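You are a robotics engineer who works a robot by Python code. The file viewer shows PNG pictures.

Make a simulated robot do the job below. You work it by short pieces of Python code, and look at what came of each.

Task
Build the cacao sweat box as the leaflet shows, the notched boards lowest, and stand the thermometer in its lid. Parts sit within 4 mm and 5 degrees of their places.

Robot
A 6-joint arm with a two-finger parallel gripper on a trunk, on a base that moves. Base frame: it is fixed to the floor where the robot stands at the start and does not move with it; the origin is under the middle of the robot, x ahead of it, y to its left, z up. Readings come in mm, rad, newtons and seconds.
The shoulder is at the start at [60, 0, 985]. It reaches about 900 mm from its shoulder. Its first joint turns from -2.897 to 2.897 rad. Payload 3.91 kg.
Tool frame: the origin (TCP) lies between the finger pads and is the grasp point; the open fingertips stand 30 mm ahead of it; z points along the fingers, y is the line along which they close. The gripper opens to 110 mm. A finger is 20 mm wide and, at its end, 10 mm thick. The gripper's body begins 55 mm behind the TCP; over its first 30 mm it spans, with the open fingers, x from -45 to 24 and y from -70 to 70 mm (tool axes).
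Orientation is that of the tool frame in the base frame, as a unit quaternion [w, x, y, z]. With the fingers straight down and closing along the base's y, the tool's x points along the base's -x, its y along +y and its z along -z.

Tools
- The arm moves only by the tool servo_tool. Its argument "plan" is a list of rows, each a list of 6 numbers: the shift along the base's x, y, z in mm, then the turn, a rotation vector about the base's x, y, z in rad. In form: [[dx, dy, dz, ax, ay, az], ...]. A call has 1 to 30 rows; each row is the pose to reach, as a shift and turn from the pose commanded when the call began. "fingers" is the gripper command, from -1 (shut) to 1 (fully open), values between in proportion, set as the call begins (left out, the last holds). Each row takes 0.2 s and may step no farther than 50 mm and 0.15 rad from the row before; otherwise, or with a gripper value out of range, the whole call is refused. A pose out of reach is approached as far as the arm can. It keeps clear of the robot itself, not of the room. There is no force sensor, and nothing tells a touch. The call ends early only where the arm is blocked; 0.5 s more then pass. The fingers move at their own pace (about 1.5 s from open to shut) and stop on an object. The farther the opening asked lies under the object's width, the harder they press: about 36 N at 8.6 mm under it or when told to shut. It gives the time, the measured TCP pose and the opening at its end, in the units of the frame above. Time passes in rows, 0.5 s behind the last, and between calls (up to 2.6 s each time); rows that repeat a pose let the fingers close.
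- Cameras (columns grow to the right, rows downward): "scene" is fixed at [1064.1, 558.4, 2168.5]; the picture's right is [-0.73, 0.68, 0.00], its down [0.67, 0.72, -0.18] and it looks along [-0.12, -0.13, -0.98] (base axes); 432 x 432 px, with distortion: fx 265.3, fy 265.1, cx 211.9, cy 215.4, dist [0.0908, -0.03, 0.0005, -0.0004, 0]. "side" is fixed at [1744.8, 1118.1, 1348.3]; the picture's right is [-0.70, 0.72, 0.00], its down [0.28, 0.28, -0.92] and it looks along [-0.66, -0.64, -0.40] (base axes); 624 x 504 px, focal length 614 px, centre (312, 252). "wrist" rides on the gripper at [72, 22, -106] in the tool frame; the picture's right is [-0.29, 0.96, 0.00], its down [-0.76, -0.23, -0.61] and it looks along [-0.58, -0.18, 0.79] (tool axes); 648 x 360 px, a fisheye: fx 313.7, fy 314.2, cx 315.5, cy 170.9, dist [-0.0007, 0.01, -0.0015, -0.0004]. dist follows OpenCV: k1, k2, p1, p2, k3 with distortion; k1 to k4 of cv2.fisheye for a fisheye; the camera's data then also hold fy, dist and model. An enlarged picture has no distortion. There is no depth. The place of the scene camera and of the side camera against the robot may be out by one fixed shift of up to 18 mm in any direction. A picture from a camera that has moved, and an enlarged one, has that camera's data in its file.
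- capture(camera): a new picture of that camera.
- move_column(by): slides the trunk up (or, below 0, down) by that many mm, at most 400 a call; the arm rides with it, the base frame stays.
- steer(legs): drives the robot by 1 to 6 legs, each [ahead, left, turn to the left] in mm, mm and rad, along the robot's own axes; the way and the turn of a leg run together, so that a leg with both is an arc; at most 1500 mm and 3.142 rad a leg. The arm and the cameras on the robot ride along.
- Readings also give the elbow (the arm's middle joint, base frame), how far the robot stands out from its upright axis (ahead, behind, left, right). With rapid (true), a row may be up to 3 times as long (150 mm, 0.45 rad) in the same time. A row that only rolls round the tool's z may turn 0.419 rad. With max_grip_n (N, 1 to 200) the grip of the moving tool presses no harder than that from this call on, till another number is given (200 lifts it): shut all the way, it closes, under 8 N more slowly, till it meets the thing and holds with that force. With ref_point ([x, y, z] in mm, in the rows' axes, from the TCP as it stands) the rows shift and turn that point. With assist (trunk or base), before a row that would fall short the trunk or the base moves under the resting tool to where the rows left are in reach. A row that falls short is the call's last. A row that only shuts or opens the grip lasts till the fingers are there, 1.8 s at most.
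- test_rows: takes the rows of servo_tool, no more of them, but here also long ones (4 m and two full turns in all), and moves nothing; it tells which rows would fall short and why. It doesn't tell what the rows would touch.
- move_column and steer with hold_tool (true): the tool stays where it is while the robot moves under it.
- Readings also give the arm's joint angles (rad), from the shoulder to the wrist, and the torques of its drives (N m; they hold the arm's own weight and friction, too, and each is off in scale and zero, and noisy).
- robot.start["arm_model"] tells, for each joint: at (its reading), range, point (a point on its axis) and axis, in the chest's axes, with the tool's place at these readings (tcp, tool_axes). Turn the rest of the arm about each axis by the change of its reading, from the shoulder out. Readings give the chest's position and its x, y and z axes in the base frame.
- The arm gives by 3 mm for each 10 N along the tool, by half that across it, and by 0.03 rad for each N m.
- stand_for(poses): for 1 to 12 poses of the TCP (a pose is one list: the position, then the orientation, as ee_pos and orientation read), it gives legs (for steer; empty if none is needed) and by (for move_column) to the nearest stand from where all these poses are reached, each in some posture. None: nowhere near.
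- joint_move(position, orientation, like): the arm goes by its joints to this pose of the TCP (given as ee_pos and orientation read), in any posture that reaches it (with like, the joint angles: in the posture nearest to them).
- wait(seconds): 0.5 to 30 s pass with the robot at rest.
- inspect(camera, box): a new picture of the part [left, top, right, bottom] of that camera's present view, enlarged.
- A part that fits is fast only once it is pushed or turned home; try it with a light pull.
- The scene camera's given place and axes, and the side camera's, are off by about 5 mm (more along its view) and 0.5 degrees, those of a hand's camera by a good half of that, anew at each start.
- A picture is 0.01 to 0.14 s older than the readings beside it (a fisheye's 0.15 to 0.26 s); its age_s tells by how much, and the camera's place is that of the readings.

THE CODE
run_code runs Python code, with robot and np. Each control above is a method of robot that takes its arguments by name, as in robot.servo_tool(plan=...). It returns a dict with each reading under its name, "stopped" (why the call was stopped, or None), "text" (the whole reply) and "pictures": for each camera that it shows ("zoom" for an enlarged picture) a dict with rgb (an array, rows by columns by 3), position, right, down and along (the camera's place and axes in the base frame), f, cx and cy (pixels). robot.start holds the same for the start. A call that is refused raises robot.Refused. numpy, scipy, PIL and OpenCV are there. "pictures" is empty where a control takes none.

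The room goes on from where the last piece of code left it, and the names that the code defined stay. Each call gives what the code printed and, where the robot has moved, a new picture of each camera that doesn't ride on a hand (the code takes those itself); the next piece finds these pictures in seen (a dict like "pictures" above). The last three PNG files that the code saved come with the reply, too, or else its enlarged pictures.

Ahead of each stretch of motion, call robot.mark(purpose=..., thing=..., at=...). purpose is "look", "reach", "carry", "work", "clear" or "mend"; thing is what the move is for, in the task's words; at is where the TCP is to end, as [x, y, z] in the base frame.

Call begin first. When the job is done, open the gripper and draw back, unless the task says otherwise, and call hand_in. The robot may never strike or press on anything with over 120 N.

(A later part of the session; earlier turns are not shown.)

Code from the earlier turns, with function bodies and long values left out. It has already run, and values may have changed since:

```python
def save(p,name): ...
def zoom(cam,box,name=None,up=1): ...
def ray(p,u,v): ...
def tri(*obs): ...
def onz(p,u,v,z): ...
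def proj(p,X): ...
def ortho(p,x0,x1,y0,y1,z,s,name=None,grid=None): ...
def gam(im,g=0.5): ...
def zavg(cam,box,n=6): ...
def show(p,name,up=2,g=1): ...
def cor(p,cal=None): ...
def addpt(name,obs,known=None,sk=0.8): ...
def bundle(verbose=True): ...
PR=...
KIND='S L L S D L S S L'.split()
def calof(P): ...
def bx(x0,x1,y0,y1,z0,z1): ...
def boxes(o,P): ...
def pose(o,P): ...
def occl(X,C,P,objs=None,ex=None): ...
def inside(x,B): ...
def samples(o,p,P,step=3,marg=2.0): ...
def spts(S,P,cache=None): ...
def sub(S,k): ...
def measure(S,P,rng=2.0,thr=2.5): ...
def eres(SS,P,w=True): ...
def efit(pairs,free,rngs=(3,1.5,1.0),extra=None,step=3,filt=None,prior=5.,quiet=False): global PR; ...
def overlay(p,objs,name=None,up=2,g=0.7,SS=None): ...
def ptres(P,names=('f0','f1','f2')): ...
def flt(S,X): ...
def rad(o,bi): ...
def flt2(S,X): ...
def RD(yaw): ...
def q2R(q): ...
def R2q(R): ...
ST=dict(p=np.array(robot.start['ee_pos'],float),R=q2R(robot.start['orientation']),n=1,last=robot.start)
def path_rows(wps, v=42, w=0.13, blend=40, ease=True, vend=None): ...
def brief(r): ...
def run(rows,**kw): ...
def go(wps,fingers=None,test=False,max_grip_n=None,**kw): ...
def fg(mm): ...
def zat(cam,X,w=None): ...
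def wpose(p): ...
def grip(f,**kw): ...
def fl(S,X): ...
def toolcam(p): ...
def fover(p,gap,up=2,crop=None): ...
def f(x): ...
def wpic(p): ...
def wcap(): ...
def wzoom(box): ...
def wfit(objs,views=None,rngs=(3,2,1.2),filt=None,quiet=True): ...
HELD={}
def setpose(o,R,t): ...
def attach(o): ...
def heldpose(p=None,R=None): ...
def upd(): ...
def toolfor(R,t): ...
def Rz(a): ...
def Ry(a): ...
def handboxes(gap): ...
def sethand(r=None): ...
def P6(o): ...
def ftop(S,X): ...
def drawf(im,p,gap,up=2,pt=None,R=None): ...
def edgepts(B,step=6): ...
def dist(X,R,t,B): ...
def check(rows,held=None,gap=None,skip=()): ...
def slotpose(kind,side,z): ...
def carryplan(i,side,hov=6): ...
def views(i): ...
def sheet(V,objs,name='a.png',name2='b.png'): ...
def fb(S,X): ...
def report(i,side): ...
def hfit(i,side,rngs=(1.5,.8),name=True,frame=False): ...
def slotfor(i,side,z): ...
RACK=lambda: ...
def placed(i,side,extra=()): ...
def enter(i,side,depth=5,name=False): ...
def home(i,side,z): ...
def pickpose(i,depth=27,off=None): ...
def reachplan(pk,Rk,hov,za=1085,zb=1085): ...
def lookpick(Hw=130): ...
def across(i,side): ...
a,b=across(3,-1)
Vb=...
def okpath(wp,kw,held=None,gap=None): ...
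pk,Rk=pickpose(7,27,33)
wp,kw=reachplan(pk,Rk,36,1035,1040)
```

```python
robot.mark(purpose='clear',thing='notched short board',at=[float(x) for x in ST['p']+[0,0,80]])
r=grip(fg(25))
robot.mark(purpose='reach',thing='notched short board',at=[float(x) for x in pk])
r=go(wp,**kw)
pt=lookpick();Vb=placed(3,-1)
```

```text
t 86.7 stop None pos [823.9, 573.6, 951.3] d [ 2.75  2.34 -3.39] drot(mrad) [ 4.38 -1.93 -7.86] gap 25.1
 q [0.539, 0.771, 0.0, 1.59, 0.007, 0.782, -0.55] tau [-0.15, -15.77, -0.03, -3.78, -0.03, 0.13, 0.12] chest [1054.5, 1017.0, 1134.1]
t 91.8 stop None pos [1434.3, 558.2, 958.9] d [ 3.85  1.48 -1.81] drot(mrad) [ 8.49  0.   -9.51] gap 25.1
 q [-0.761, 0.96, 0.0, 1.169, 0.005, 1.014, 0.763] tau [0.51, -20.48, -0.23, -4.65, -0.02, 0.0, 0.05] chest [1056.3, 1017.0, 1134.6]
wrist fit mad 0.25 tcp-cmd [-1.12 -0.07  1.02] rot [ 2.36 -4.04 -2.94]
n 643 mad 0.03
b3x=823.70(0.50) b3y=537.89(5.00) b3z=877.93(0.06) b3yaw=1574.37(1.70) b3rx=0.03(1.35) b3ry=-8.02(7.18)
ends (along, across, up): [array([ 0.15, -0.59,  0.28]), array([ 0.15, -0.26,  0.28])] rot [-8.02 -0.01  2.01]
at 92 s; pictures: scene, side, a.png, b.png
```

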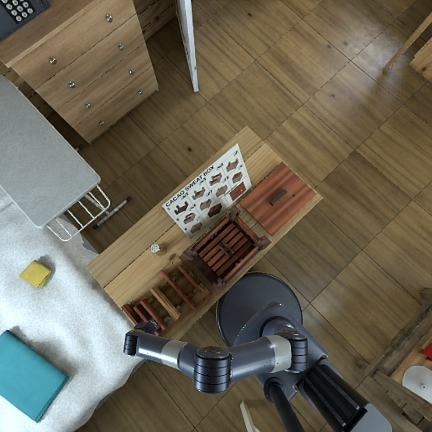

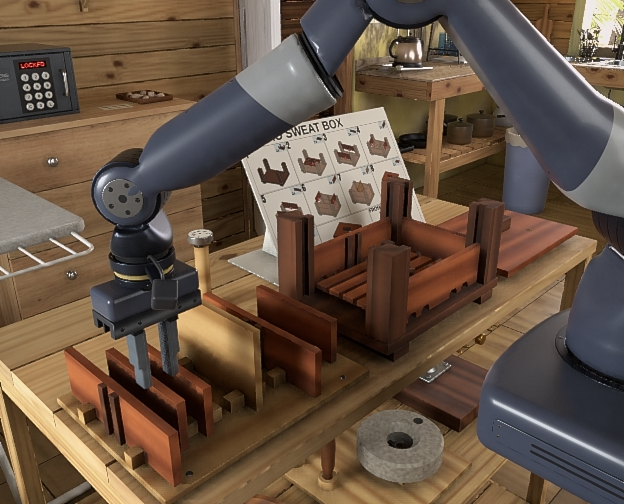

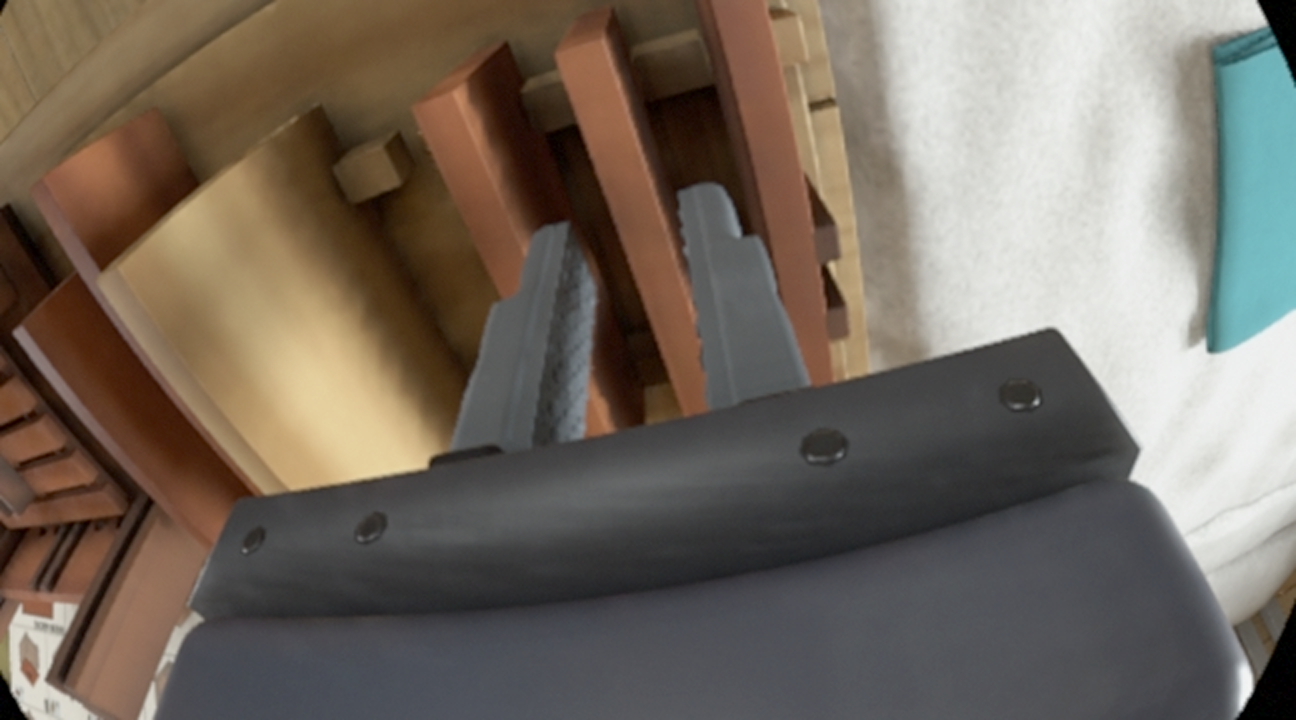

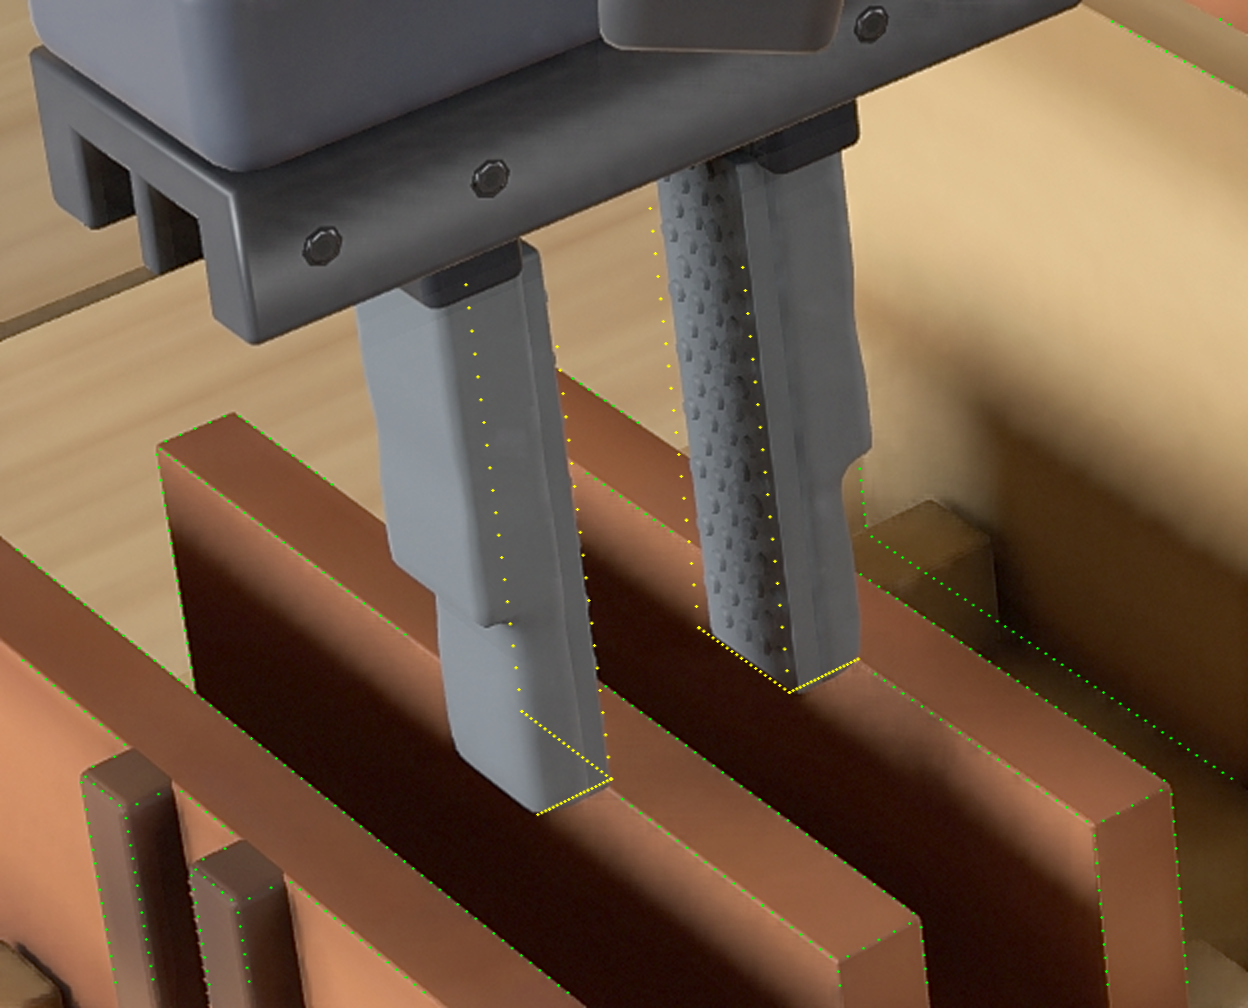

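```python
r=go([(pk+[.6,0,-.5],Rk)],v=22)
r=grip(-1);attach('b7');HELD['t'][1]=0
assert 9<r['finger_gap']<13
wp,kw=carryplan(7,1,4.5);okpath(wp,kw,'b7')
robot.mark(purpose='carry',thing='notched short board',at=[float(x) for x in slotfor(7,1,0)[0]])
r=go(wp,**kw)
Vb=hfit(7,1,(3,1.5,.8),frame=True)
```

```text
t 92.9 stop None pos [1434.3, 559.1, 921.8] d [ 3.25  2.38 -2.41] drot(mrad) [ 8.49  0.   -9.51] gap 25.1
 q [-0.763, 1.026, 0.0, 1.173, 0.005, 0.946, 0.763] tau [-0.2, -19.92, -0.17, -4.65, -0.02, 0.16, 0.14] chest [1056.4, 1017.0, 1134.6]
t 93.4 stop None pos [1434.8, 559.1, 922.0] d [ 3.75  2.38 -2.21] drot(mrad) [ 8.48  0.   -5.26] gap 11.5
 q [-0.763, 1.026, 0.0, 1.171, 0.005, 0.948, 0.763] tau [0.77, -20.54, -0.08, -3.89, -0.05, 0.09, 0.11] chest [1056.4, 1017.0, 1134.6]
16 every row is in reach
0:z939 h13b8 o24b8 | 1:z970 h14b8 o24b8 | 2:z1009 h35b8 o24b8 | 3:z1049 h72b8 o38b8 | 4:z1089 h109b4 o73b8 | 5:z1123 h131b4 o108b6 | 6:z1133 h138b4 o102b4 | 7:z1132 h133b4 o91b4 | 8:z1131 h132b4 o90b4 | 9:z1131 h132b4 o93b4 | 10:z1130 h127f o108f | 11:z1129 h102f o72f | 12:z1128 h88f o44f | 13:z1125 h84f o37f | 14:z1105 h66f o17f | 15:z1093 h55f o5f
t 97.0 stop None pos [1094.9, 575.4, 1091.5] d [ 3.44  4.25 -1.62] drot(mrad) [ 2.83  2.83 -7.23] gap 11.4
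 q [-0.108, 0.372, 0.0, 1.703, -0.003, 1.068, 0.112] tau [0.21, -11.42, 0.04, -5.36, -0.05, 0.04, 0.11] chest [1054.1, 1017.1, 1135.5]
n 2682 mad 0.12
b7x=1091.29(0.12) b7y=539.56(0.11) b7z=1020.69(0.06) b7yaw=1571.22(0.96) b7rx=-3.31(0.80) b7ry=1.41(1.77) fx=957.50(0.04) fy=538.02(0.04) fyaw=1.29(0.22)
meas-pred [-0.22  1.41 -0.62]
ends (along, across, up): [array([  1.37,   0.4 , 143.31]), array([  1.37,   0.26, 142.78])] rot [ 1.41  3.3  -0.86]
at 97 s; pictures: scene, side, a.png, b.png
```

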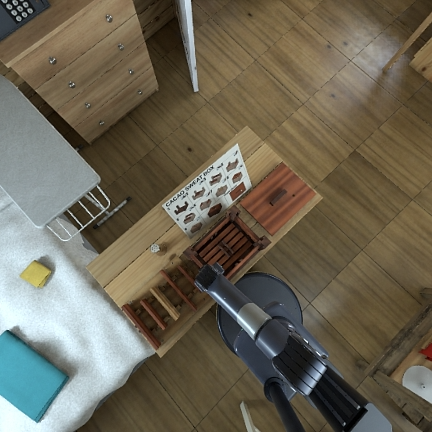

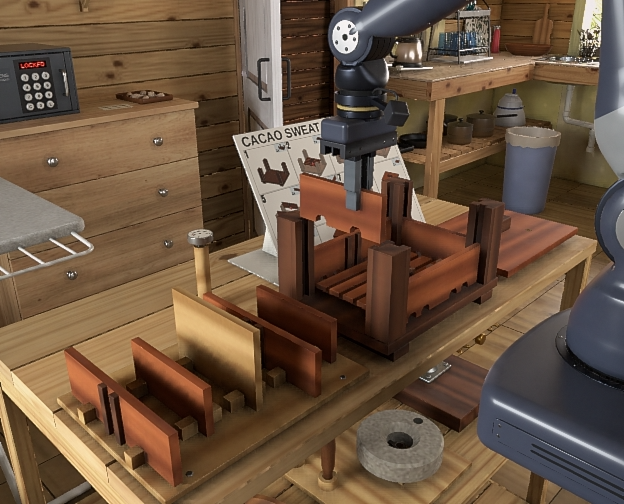

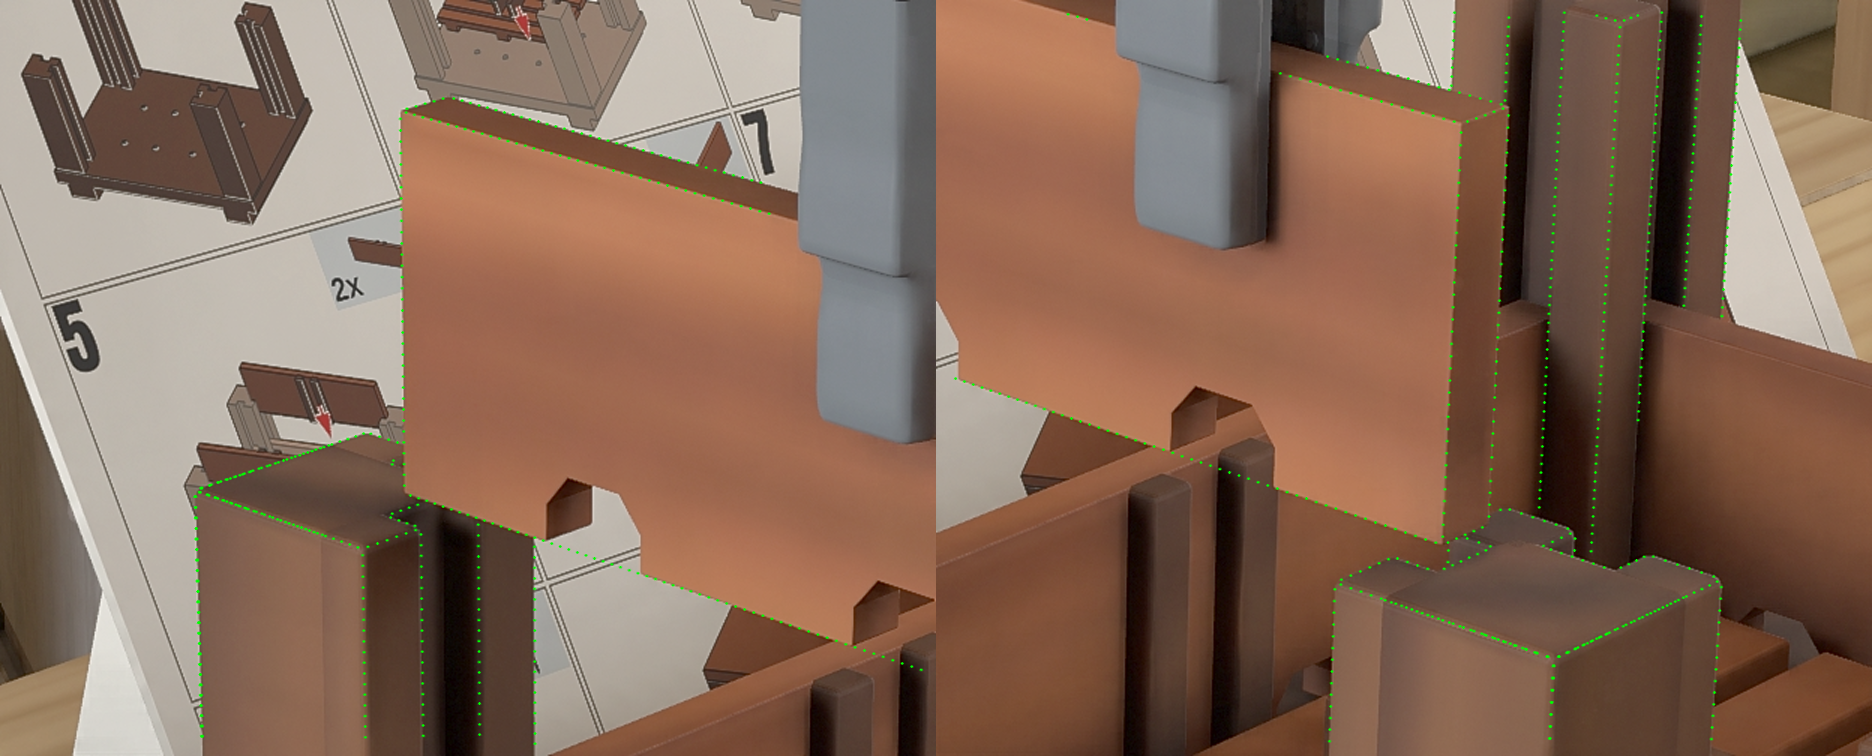

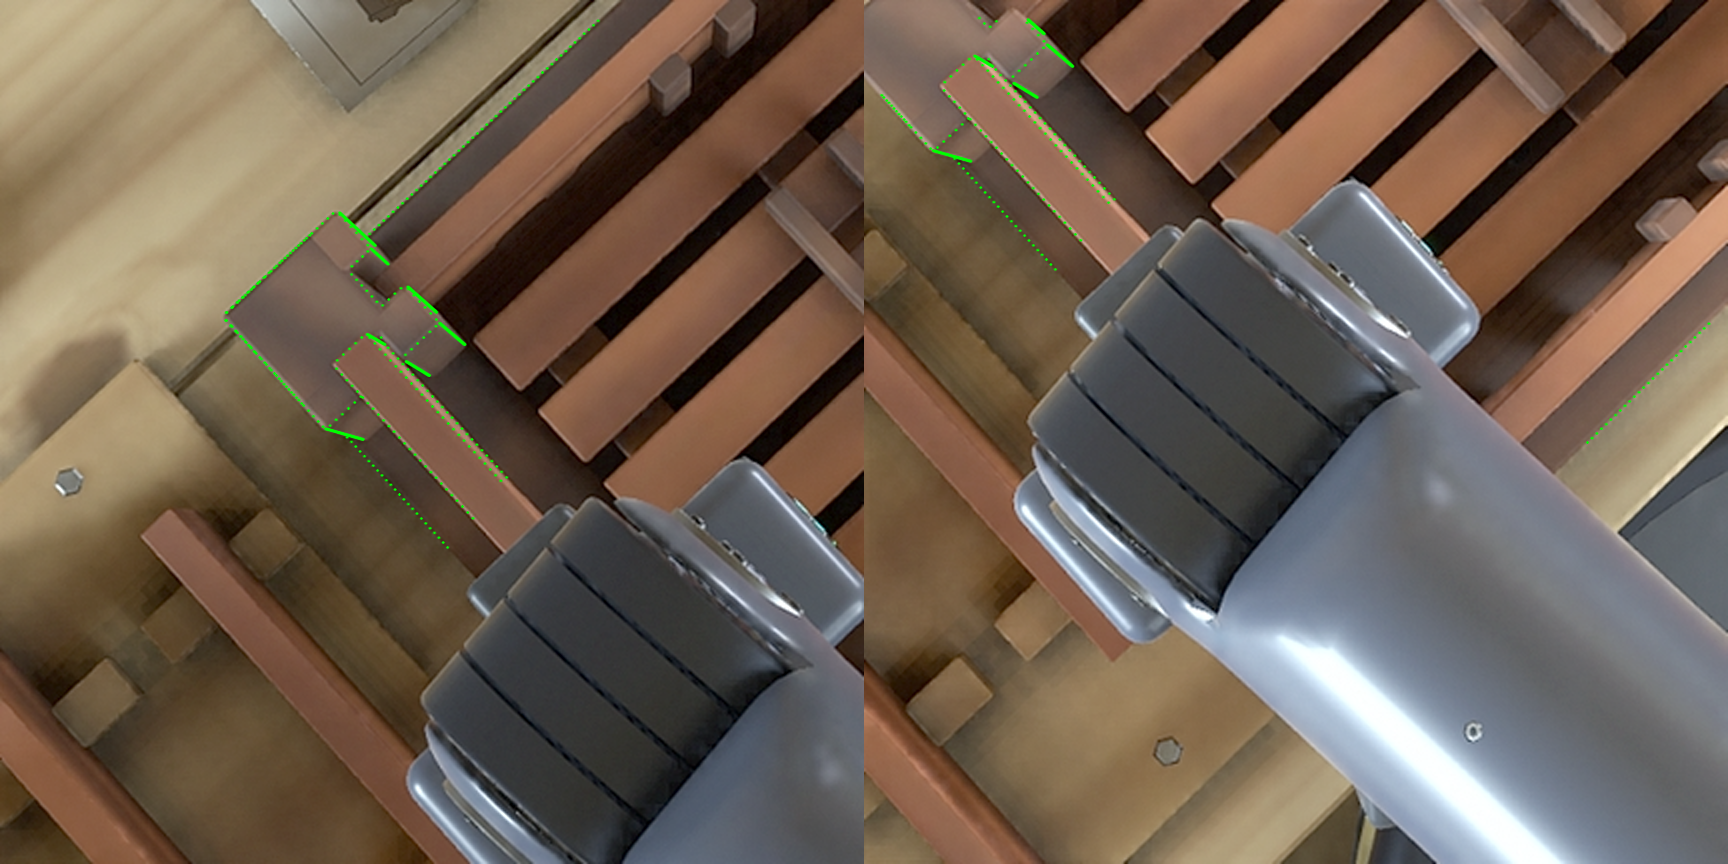

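```python
if enter(7,1): Vb=home(7,1,0)
```

```text
t 97.8 stop None pos [1095.0, 573.9, 1083.1] d [ 3.34  4.36 -1.24] drot(mrad) [-11.79   4.24  -8.09] gap 11.4
 q [-0.108, 0.386, 0.0, 1.712, -0.003, 1.037, 0.113] tau [0.12, -10.35, -0.14, -4.45, -0.06, -0.11, 0.15] chest [1054.4, 1018.2, 1136.1]
n 672 mad 0.08
b7x=1091.79(0.12) b7y=536.86(0.11) b7z=1013.81(0.06) b7yaw=1570.11(1.03) b7rx=-10.07(0.89) b7ry=1.02(1.83)
meas-pred [ 0.17 -1.33  2.  ]
ends (along, across, up): [array([ -1.33,  -0.01, 136.97]), array([ -1.34,  -0.32, 135.35])] rot [ 1.03 10.07 -1.97]
entered False [np.float64(-2.1924325149395827), np.float64(-3.809612619764721)]
at 98 s; pictures: scene, side, a.png, b.png
```

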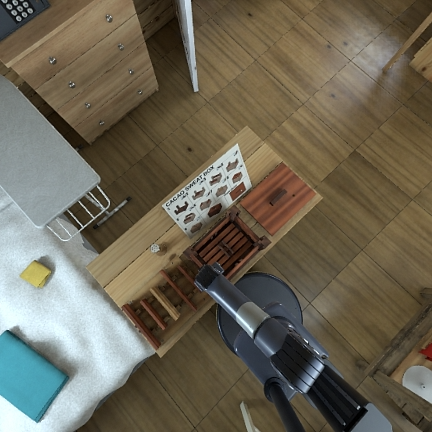

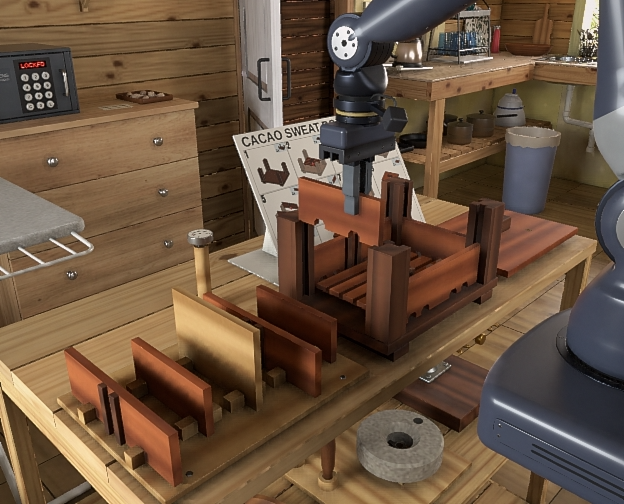

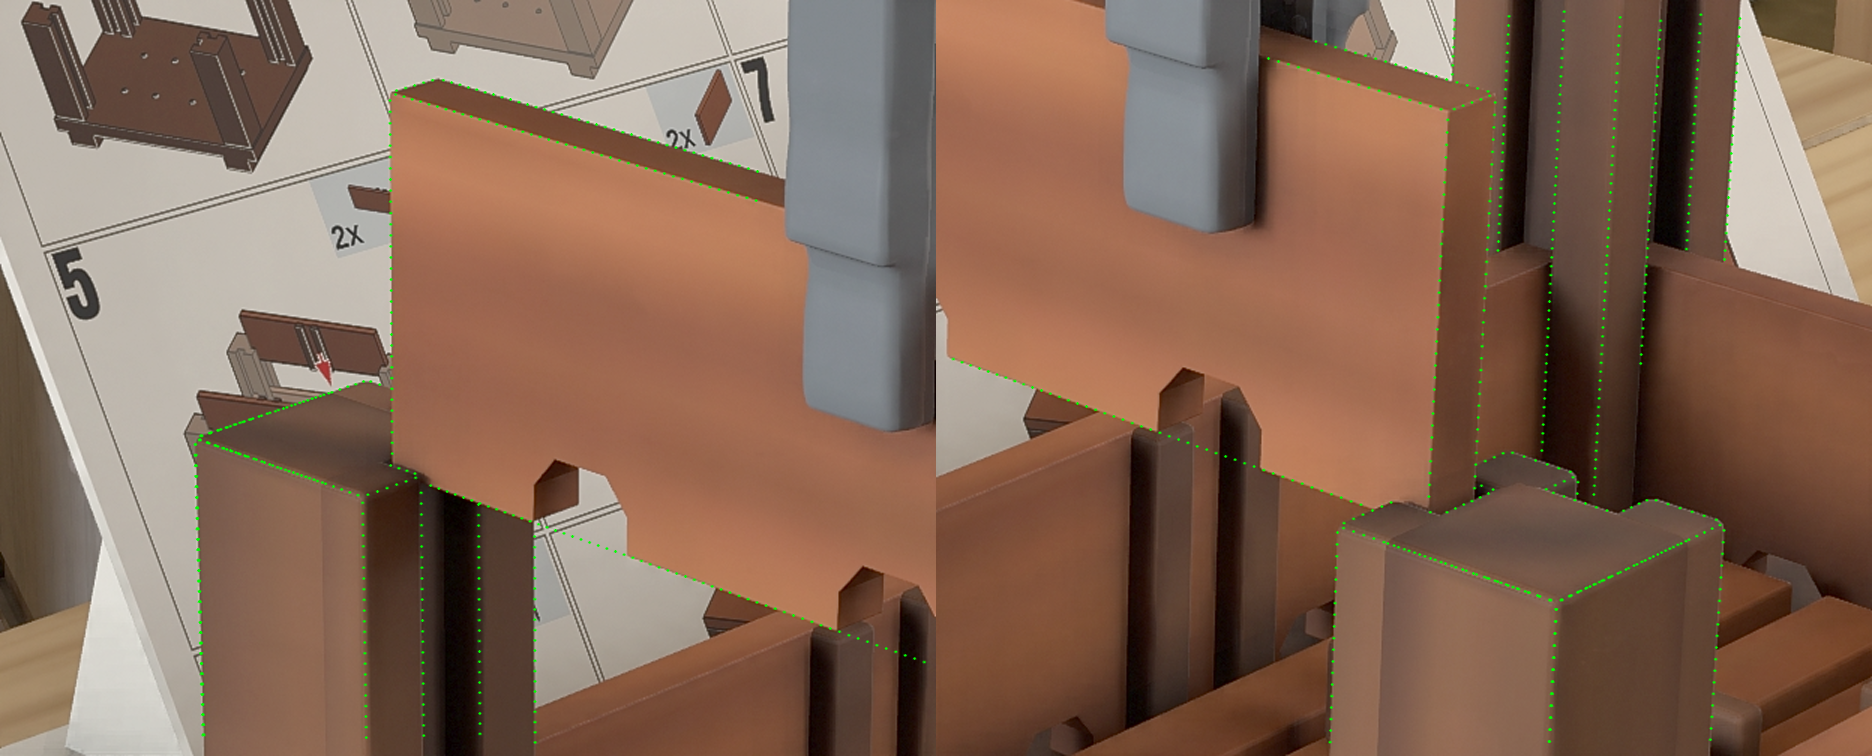

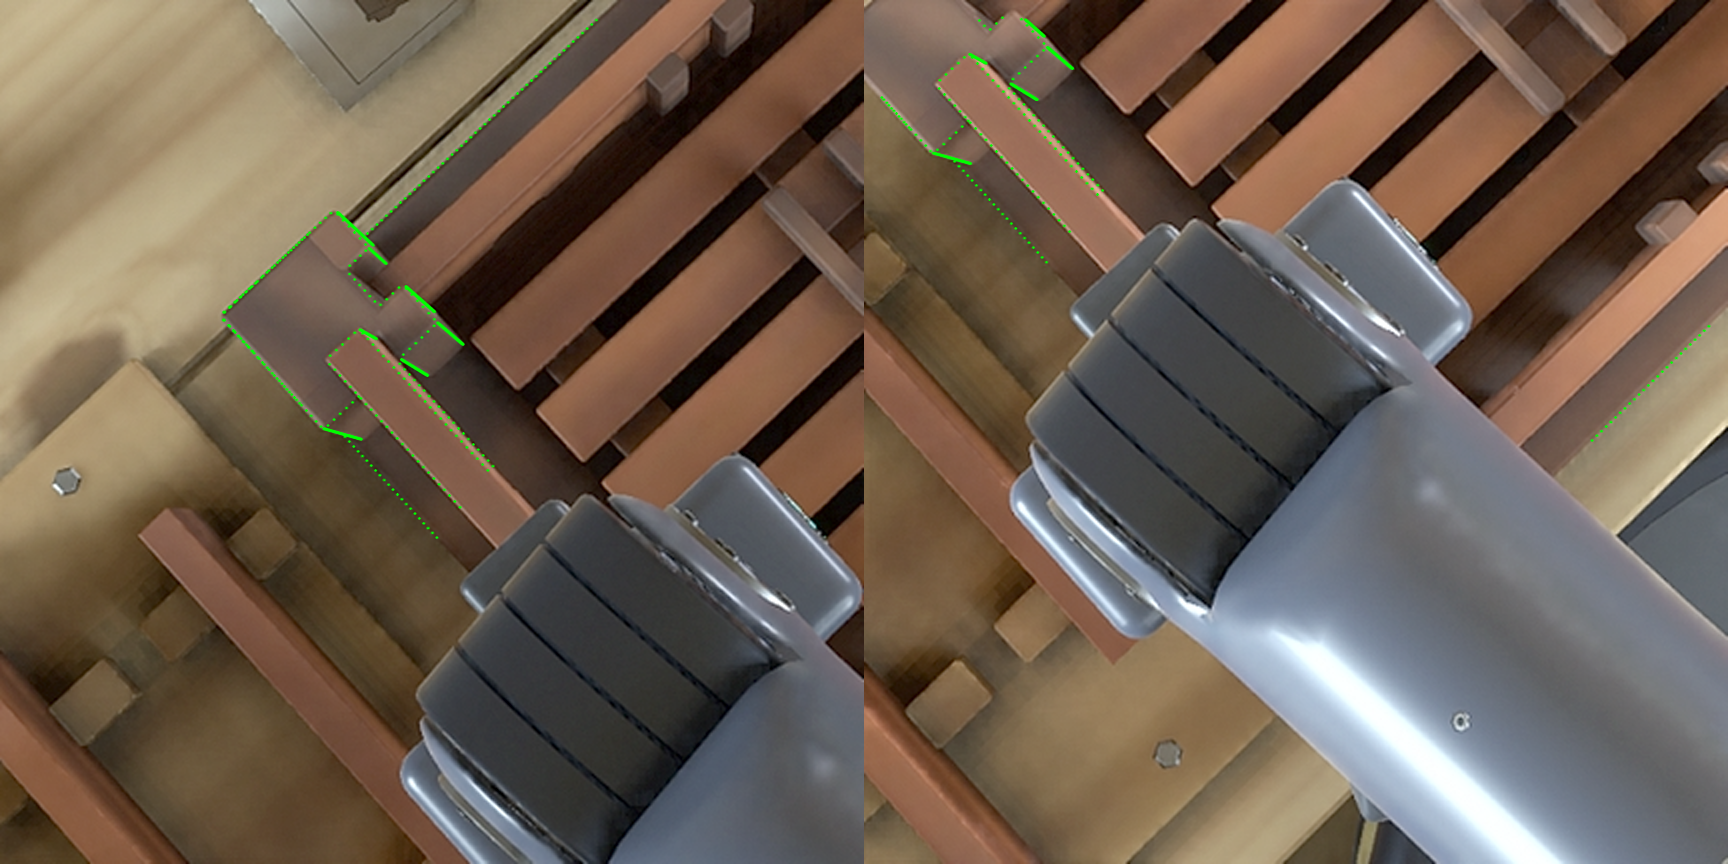

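```python
r=run([[0,1.3,0.8,0,0,0],[0,1.3,-1.5,0,0,0],[0,1.2,-5,0,0,0]])
Vb=hfit(7,1,(3,1.5,.8))
```

```text
t 98.8 stop None pos [1095.3, 574.8, 1077.0] d [ 3.64  4.06 -2.34] drot(mrad) [-1.89  5.67 -8.08] gap 11.4
 q [-0.108, 0.4, 0.0, 1.719, -0.003, 1.026, 0.113] tau [0.15, -11.85, -0.17, -5.04, -0.06, -0.01, 0.08] chest [1054.8, 1016.6, 1135.2]
n 638 mad 0.07
b7x=1091.47(0.13) b7y=538.13(0.12) b7z=1006.38(0.06) b7yaw=1569.87(1.05) b7rx=-5.05(0.92) b7ry=1.38(1.95)
meas-pred [-0.32  0.07 -2.43]
ends (along, across, up): [array([ -0.06,   0.33, 129.14]), array([ -0.07,  -0.02, 128.33])] rot [ 1.38  5.05 -2.21]
at 99 s; pictures: scene, side, a.png, b.png
```

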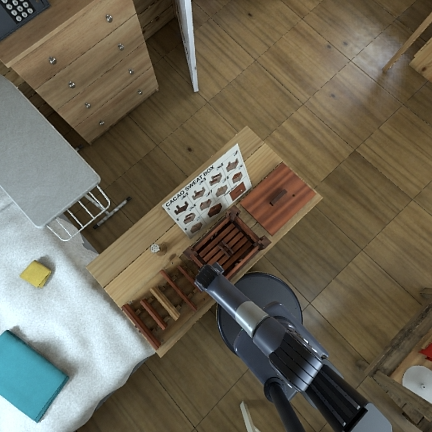

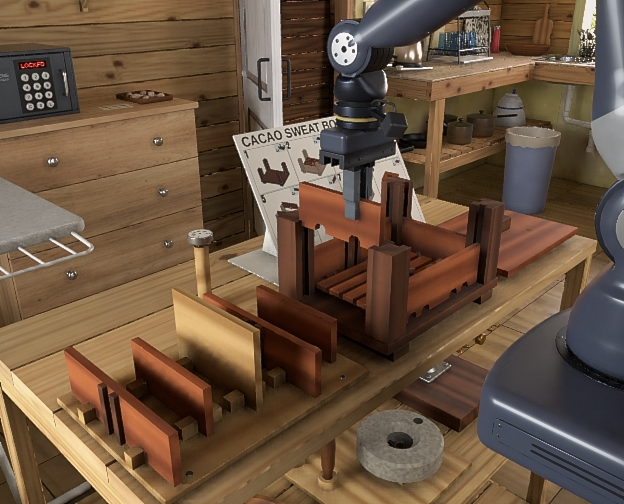

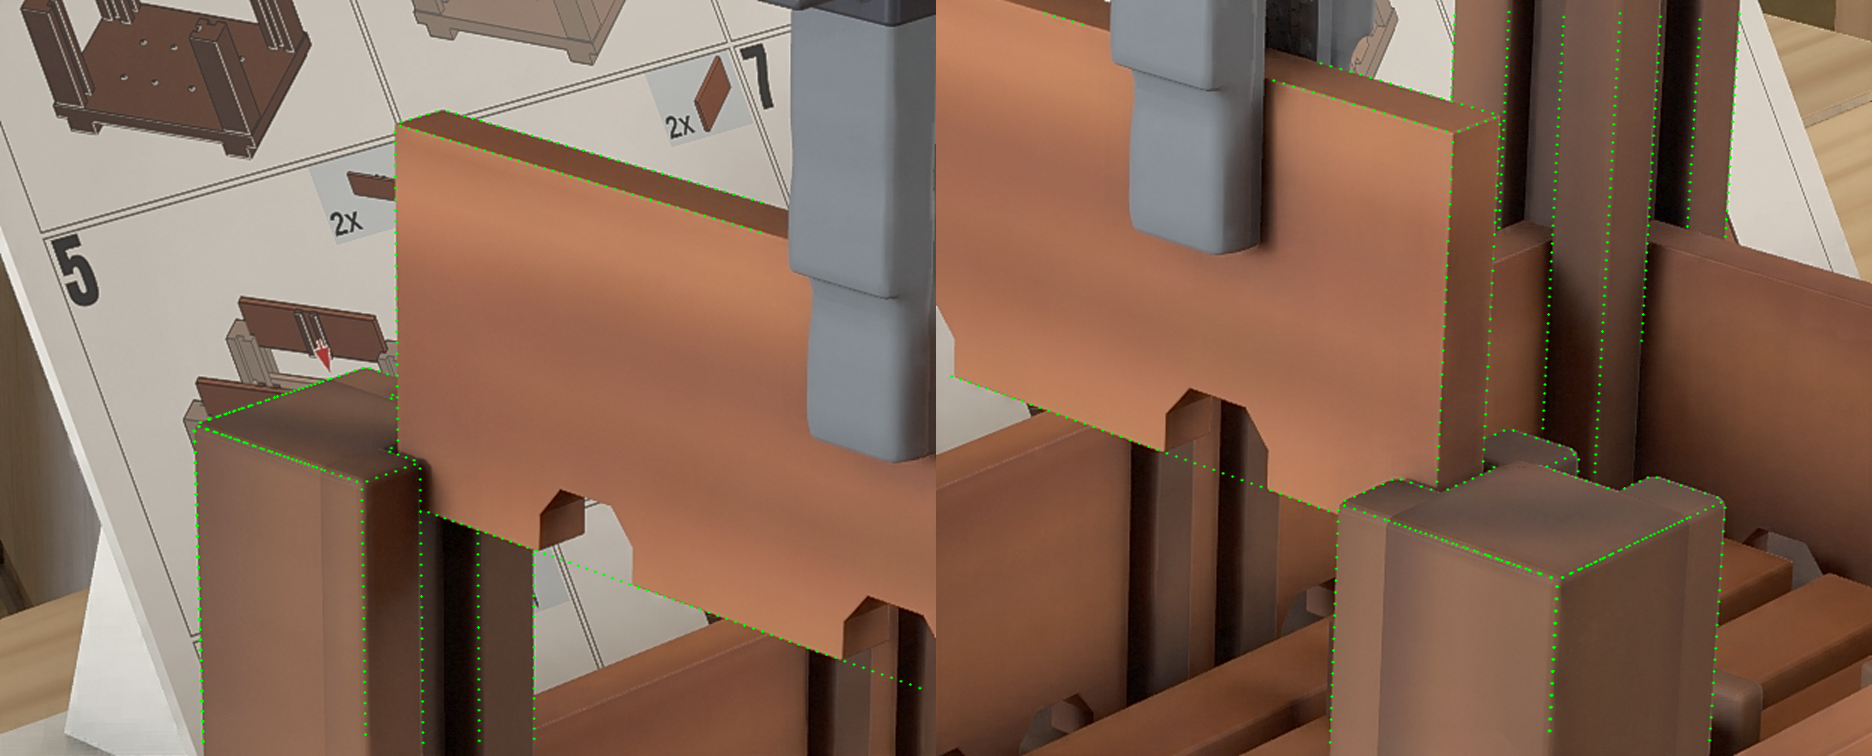

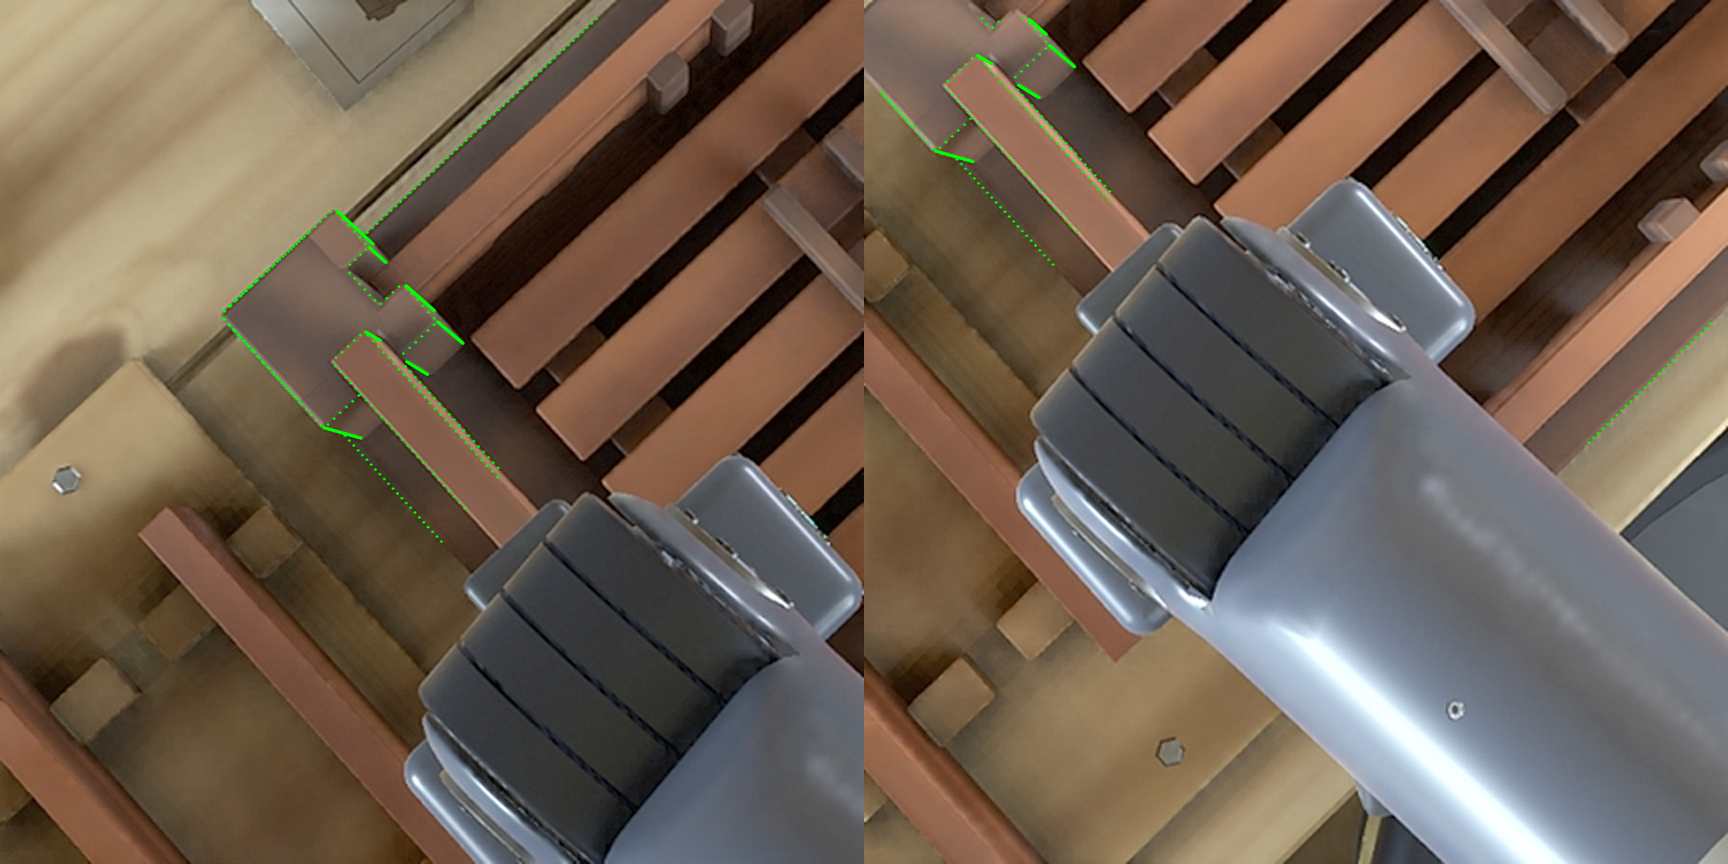

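```python
Vb=home(7,1,0.3)
pk,Rk=pickpose(2,27);wp,kw=reachplan(pk,Rk,36,1030,1030)
okpath(wp,kw,None,25)
```

```text
t 100.7 stop None pos [1094.5, 572.6, 949.6] d [ 2.86  2.16 -1.47] drot(mrad) [ 5.49  2.13 -6.35] gap 11.4
 q [-0.103, 0.677, 0.0, 1.803, 0.007, 0.672, 0.099] tau [0.68, -15.07, -0.1, -2.96, -0.03, 0.05, 0.22] chest [1054.9, 1016.4, 1135.2]
n 2534 mad 0.12
b7x=1091.65(0.38) b7y=537.40(5.00) b7z=880.36(0.26) b7yaw=1568.54(6.70) b7rx=3.82(4.74) b7ry=-5.20(2.13) fx=957.52(0.03) fy=538.03(0.06) fyaw=1.48(0.30)
meas-pred [ 0.12 -0.61  2.33]
ends (along, across, up): [array([-0.84,  0.28,  2.4 ]), array([-0.84, -0.31,  3.02])] rot [-5.2  -3.83 -3.74]
9 every row is in reach
0:z966 h6b7 | 1:z996 h6b7 | 2:z1025 h25b7 | 3:z1030 h33f | 4:z1030 h44f | 5:z1025 h69b4 | 6:z997 h45b2 | 7:z973 h22b2 | 8:z961 h10b2
at 101 s; pictures: scene, side, a.png, b.png
```

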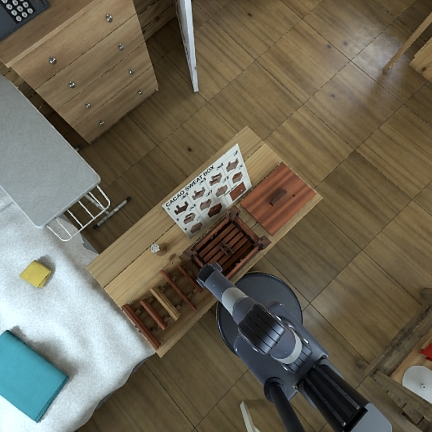

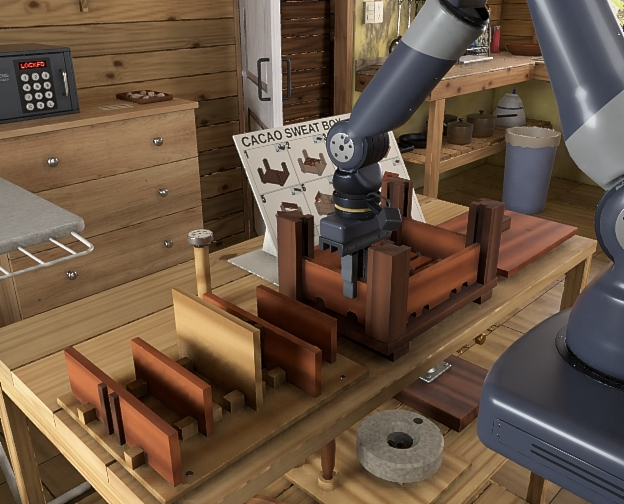

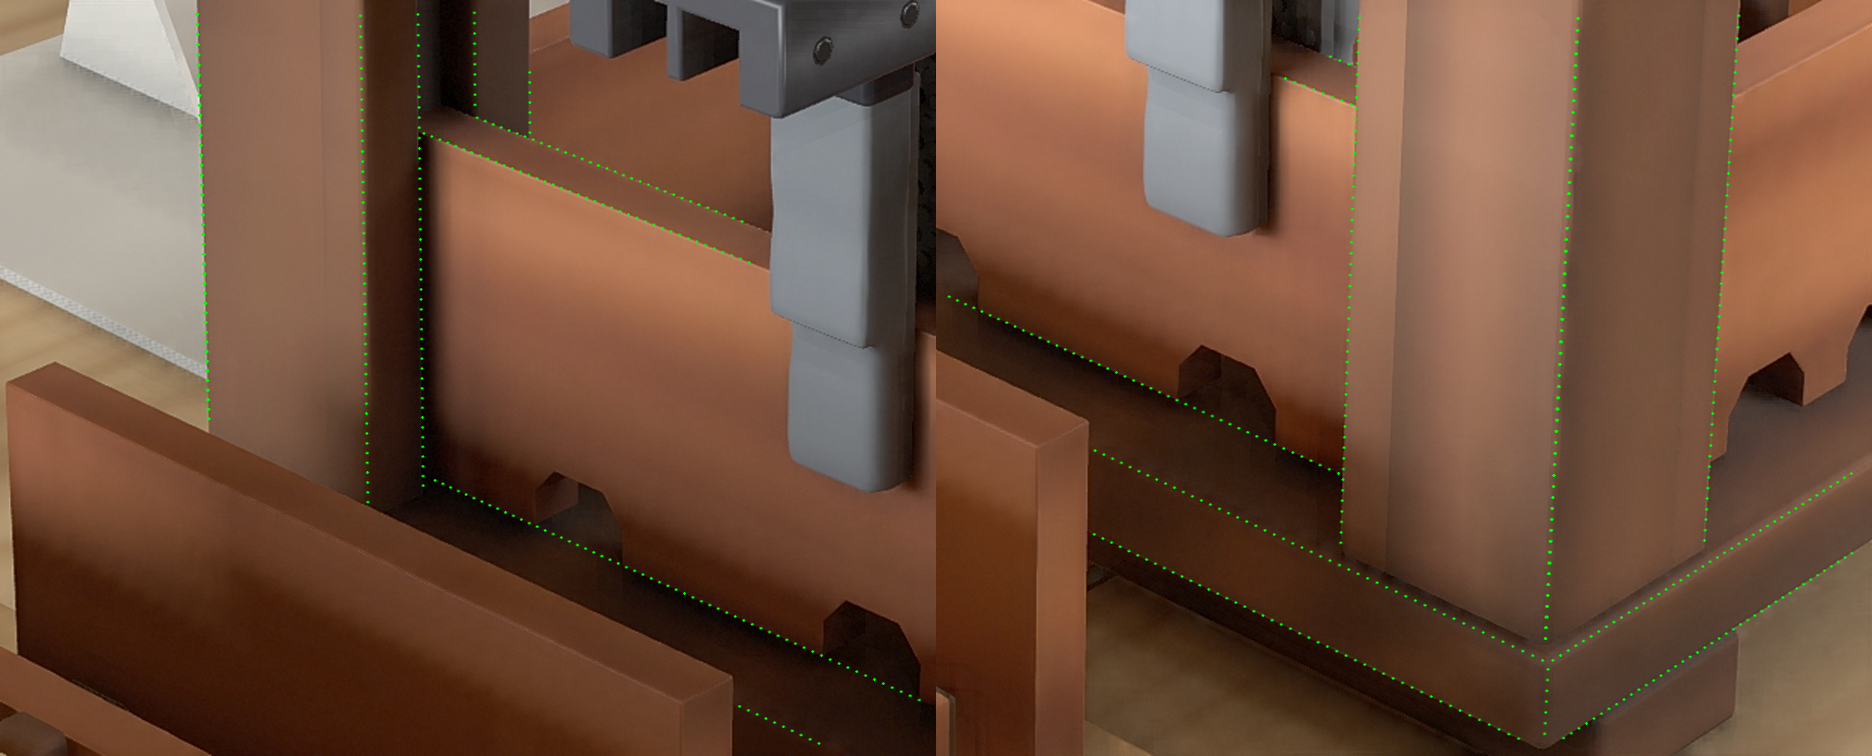

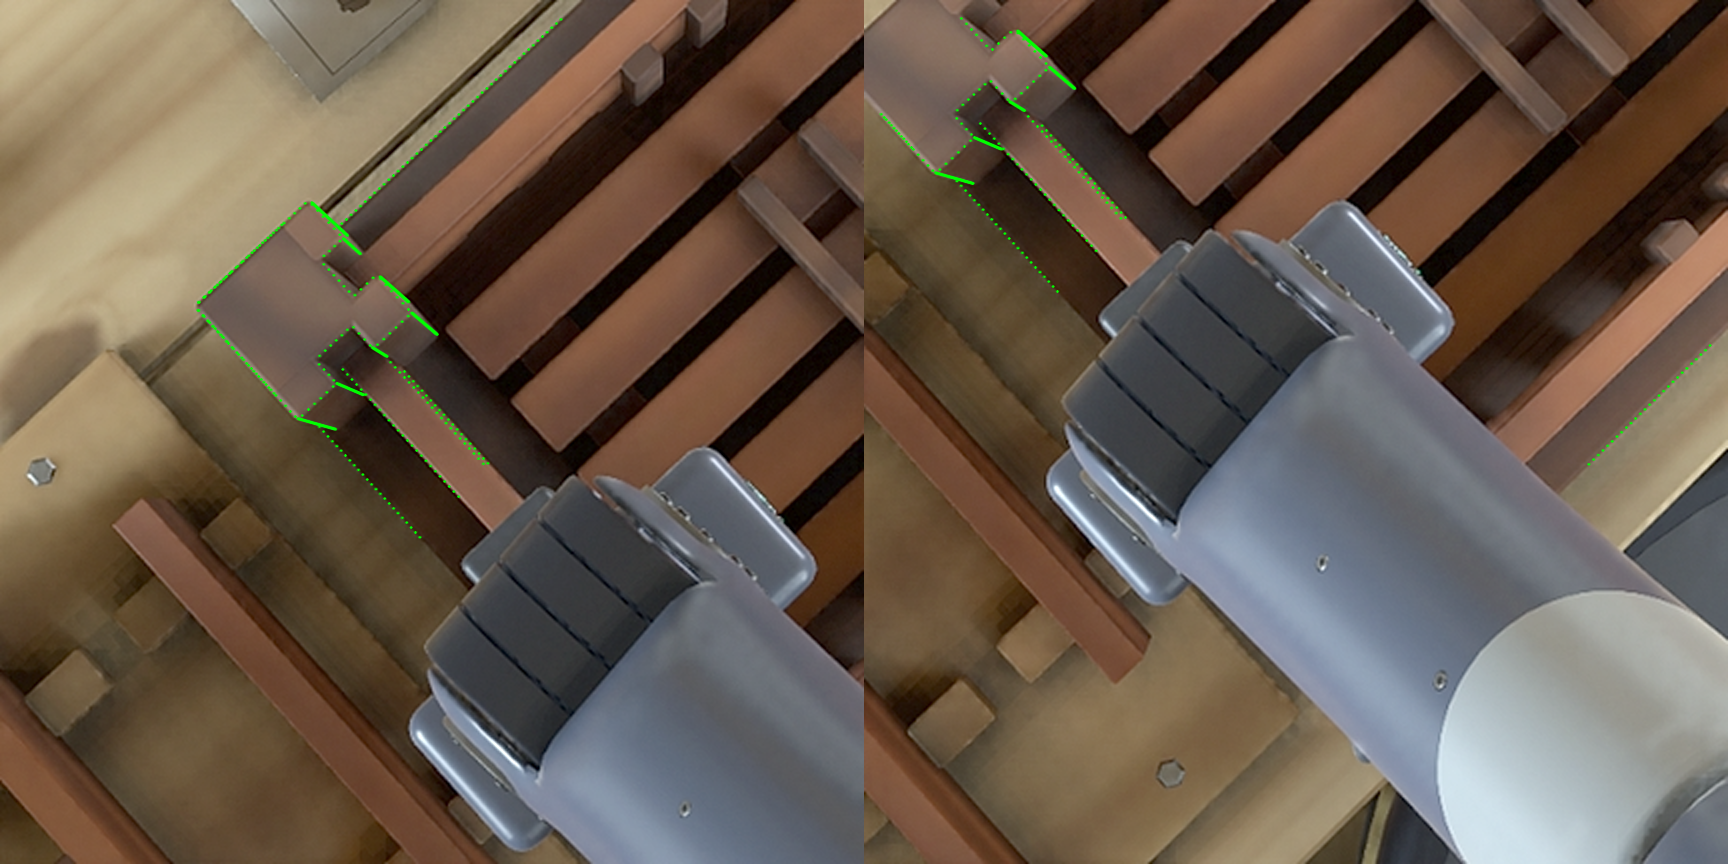

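```python
r=run([[0,0.4,-2.6,0,0,0]])
robot.mark(purpose='clear',thing='notched short board',at=[float(x) for x in ST['p']+[0,0,80]])
r=grip(fg(26));PR['b7z']=878.1
wp,kw=reachplan(pk,Rk,36,1030,1030)
robot.mark(purpose='reach',thing='plain long board',at=[float(x) for x in pk])
r=go(wp,**kw)
pt=lookpick();Vb=placed(7,1)
```

```text
t 101.2 stop None pos [1093.5, 575.2, 946.9] d [ 1.86  4.36 -1.57] drot(mrad) [ 4.08  0.71 -6.36] gap 11.4
 q [-0.105, 0.679, 0.0, 1.805, 0.003, 0.667, 0.101] tau [-0.76, -12.53, -0.12, -1.7, 0.13, -0.05, 0.19] chest [1054.8, 1016.6, 1135.3]
t 101.8 stop None pos [1093.1, 574.5, 945.8] d [ 1.46  3.66 -2.67] drot(mrad) [ 5.49  2.13 -6.35] gap 26.3
 q [-0.105, 0.682, 0.0, 1.805, 0.002, 0.663, 0.105] tau [0.27, -14.42, -0.04, -2.74, 0.02, 0.05, 0.07] chest [1054.8, 1016.5, 1135.1]
t 104.0 stop None pos [1251.3, 561.0, 958.1] d [ 4.7   3.45 -2.44] drot(mrad) [ 5.66  2.83 -4.05] gap 26.3
 q [-0.459, 0.749, 0.0, 1.606, 0.003, 0.791, 0.459] tau [-0.03, -16.59, 0.0, -3.52, 0.04, -0.02, 0.04] chest [1055.3, 1016.4, 1135.2]
wrist fit mad 0.18 tcp-cmd [-0.74  0.28  1.58] rot [ 2.82 -1.12 -1.03]
n 622 mad 0.06
b7x=1091.18(0.10) b7y=535.23(0.41) b7z=878.33(0.06) b7yaw=1571.06(1.22) b7rx=-0.79(1.66) b7ry=2.59(1.75)
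ends (along, across, up): [array([-3.  ,  0.56,  0.75]), array([-3.  ,  0.37,  0.62])] rot [ 2.6   0.79 -1.21]
at 104 s; pictures: scene, side, a.png, b.png
```

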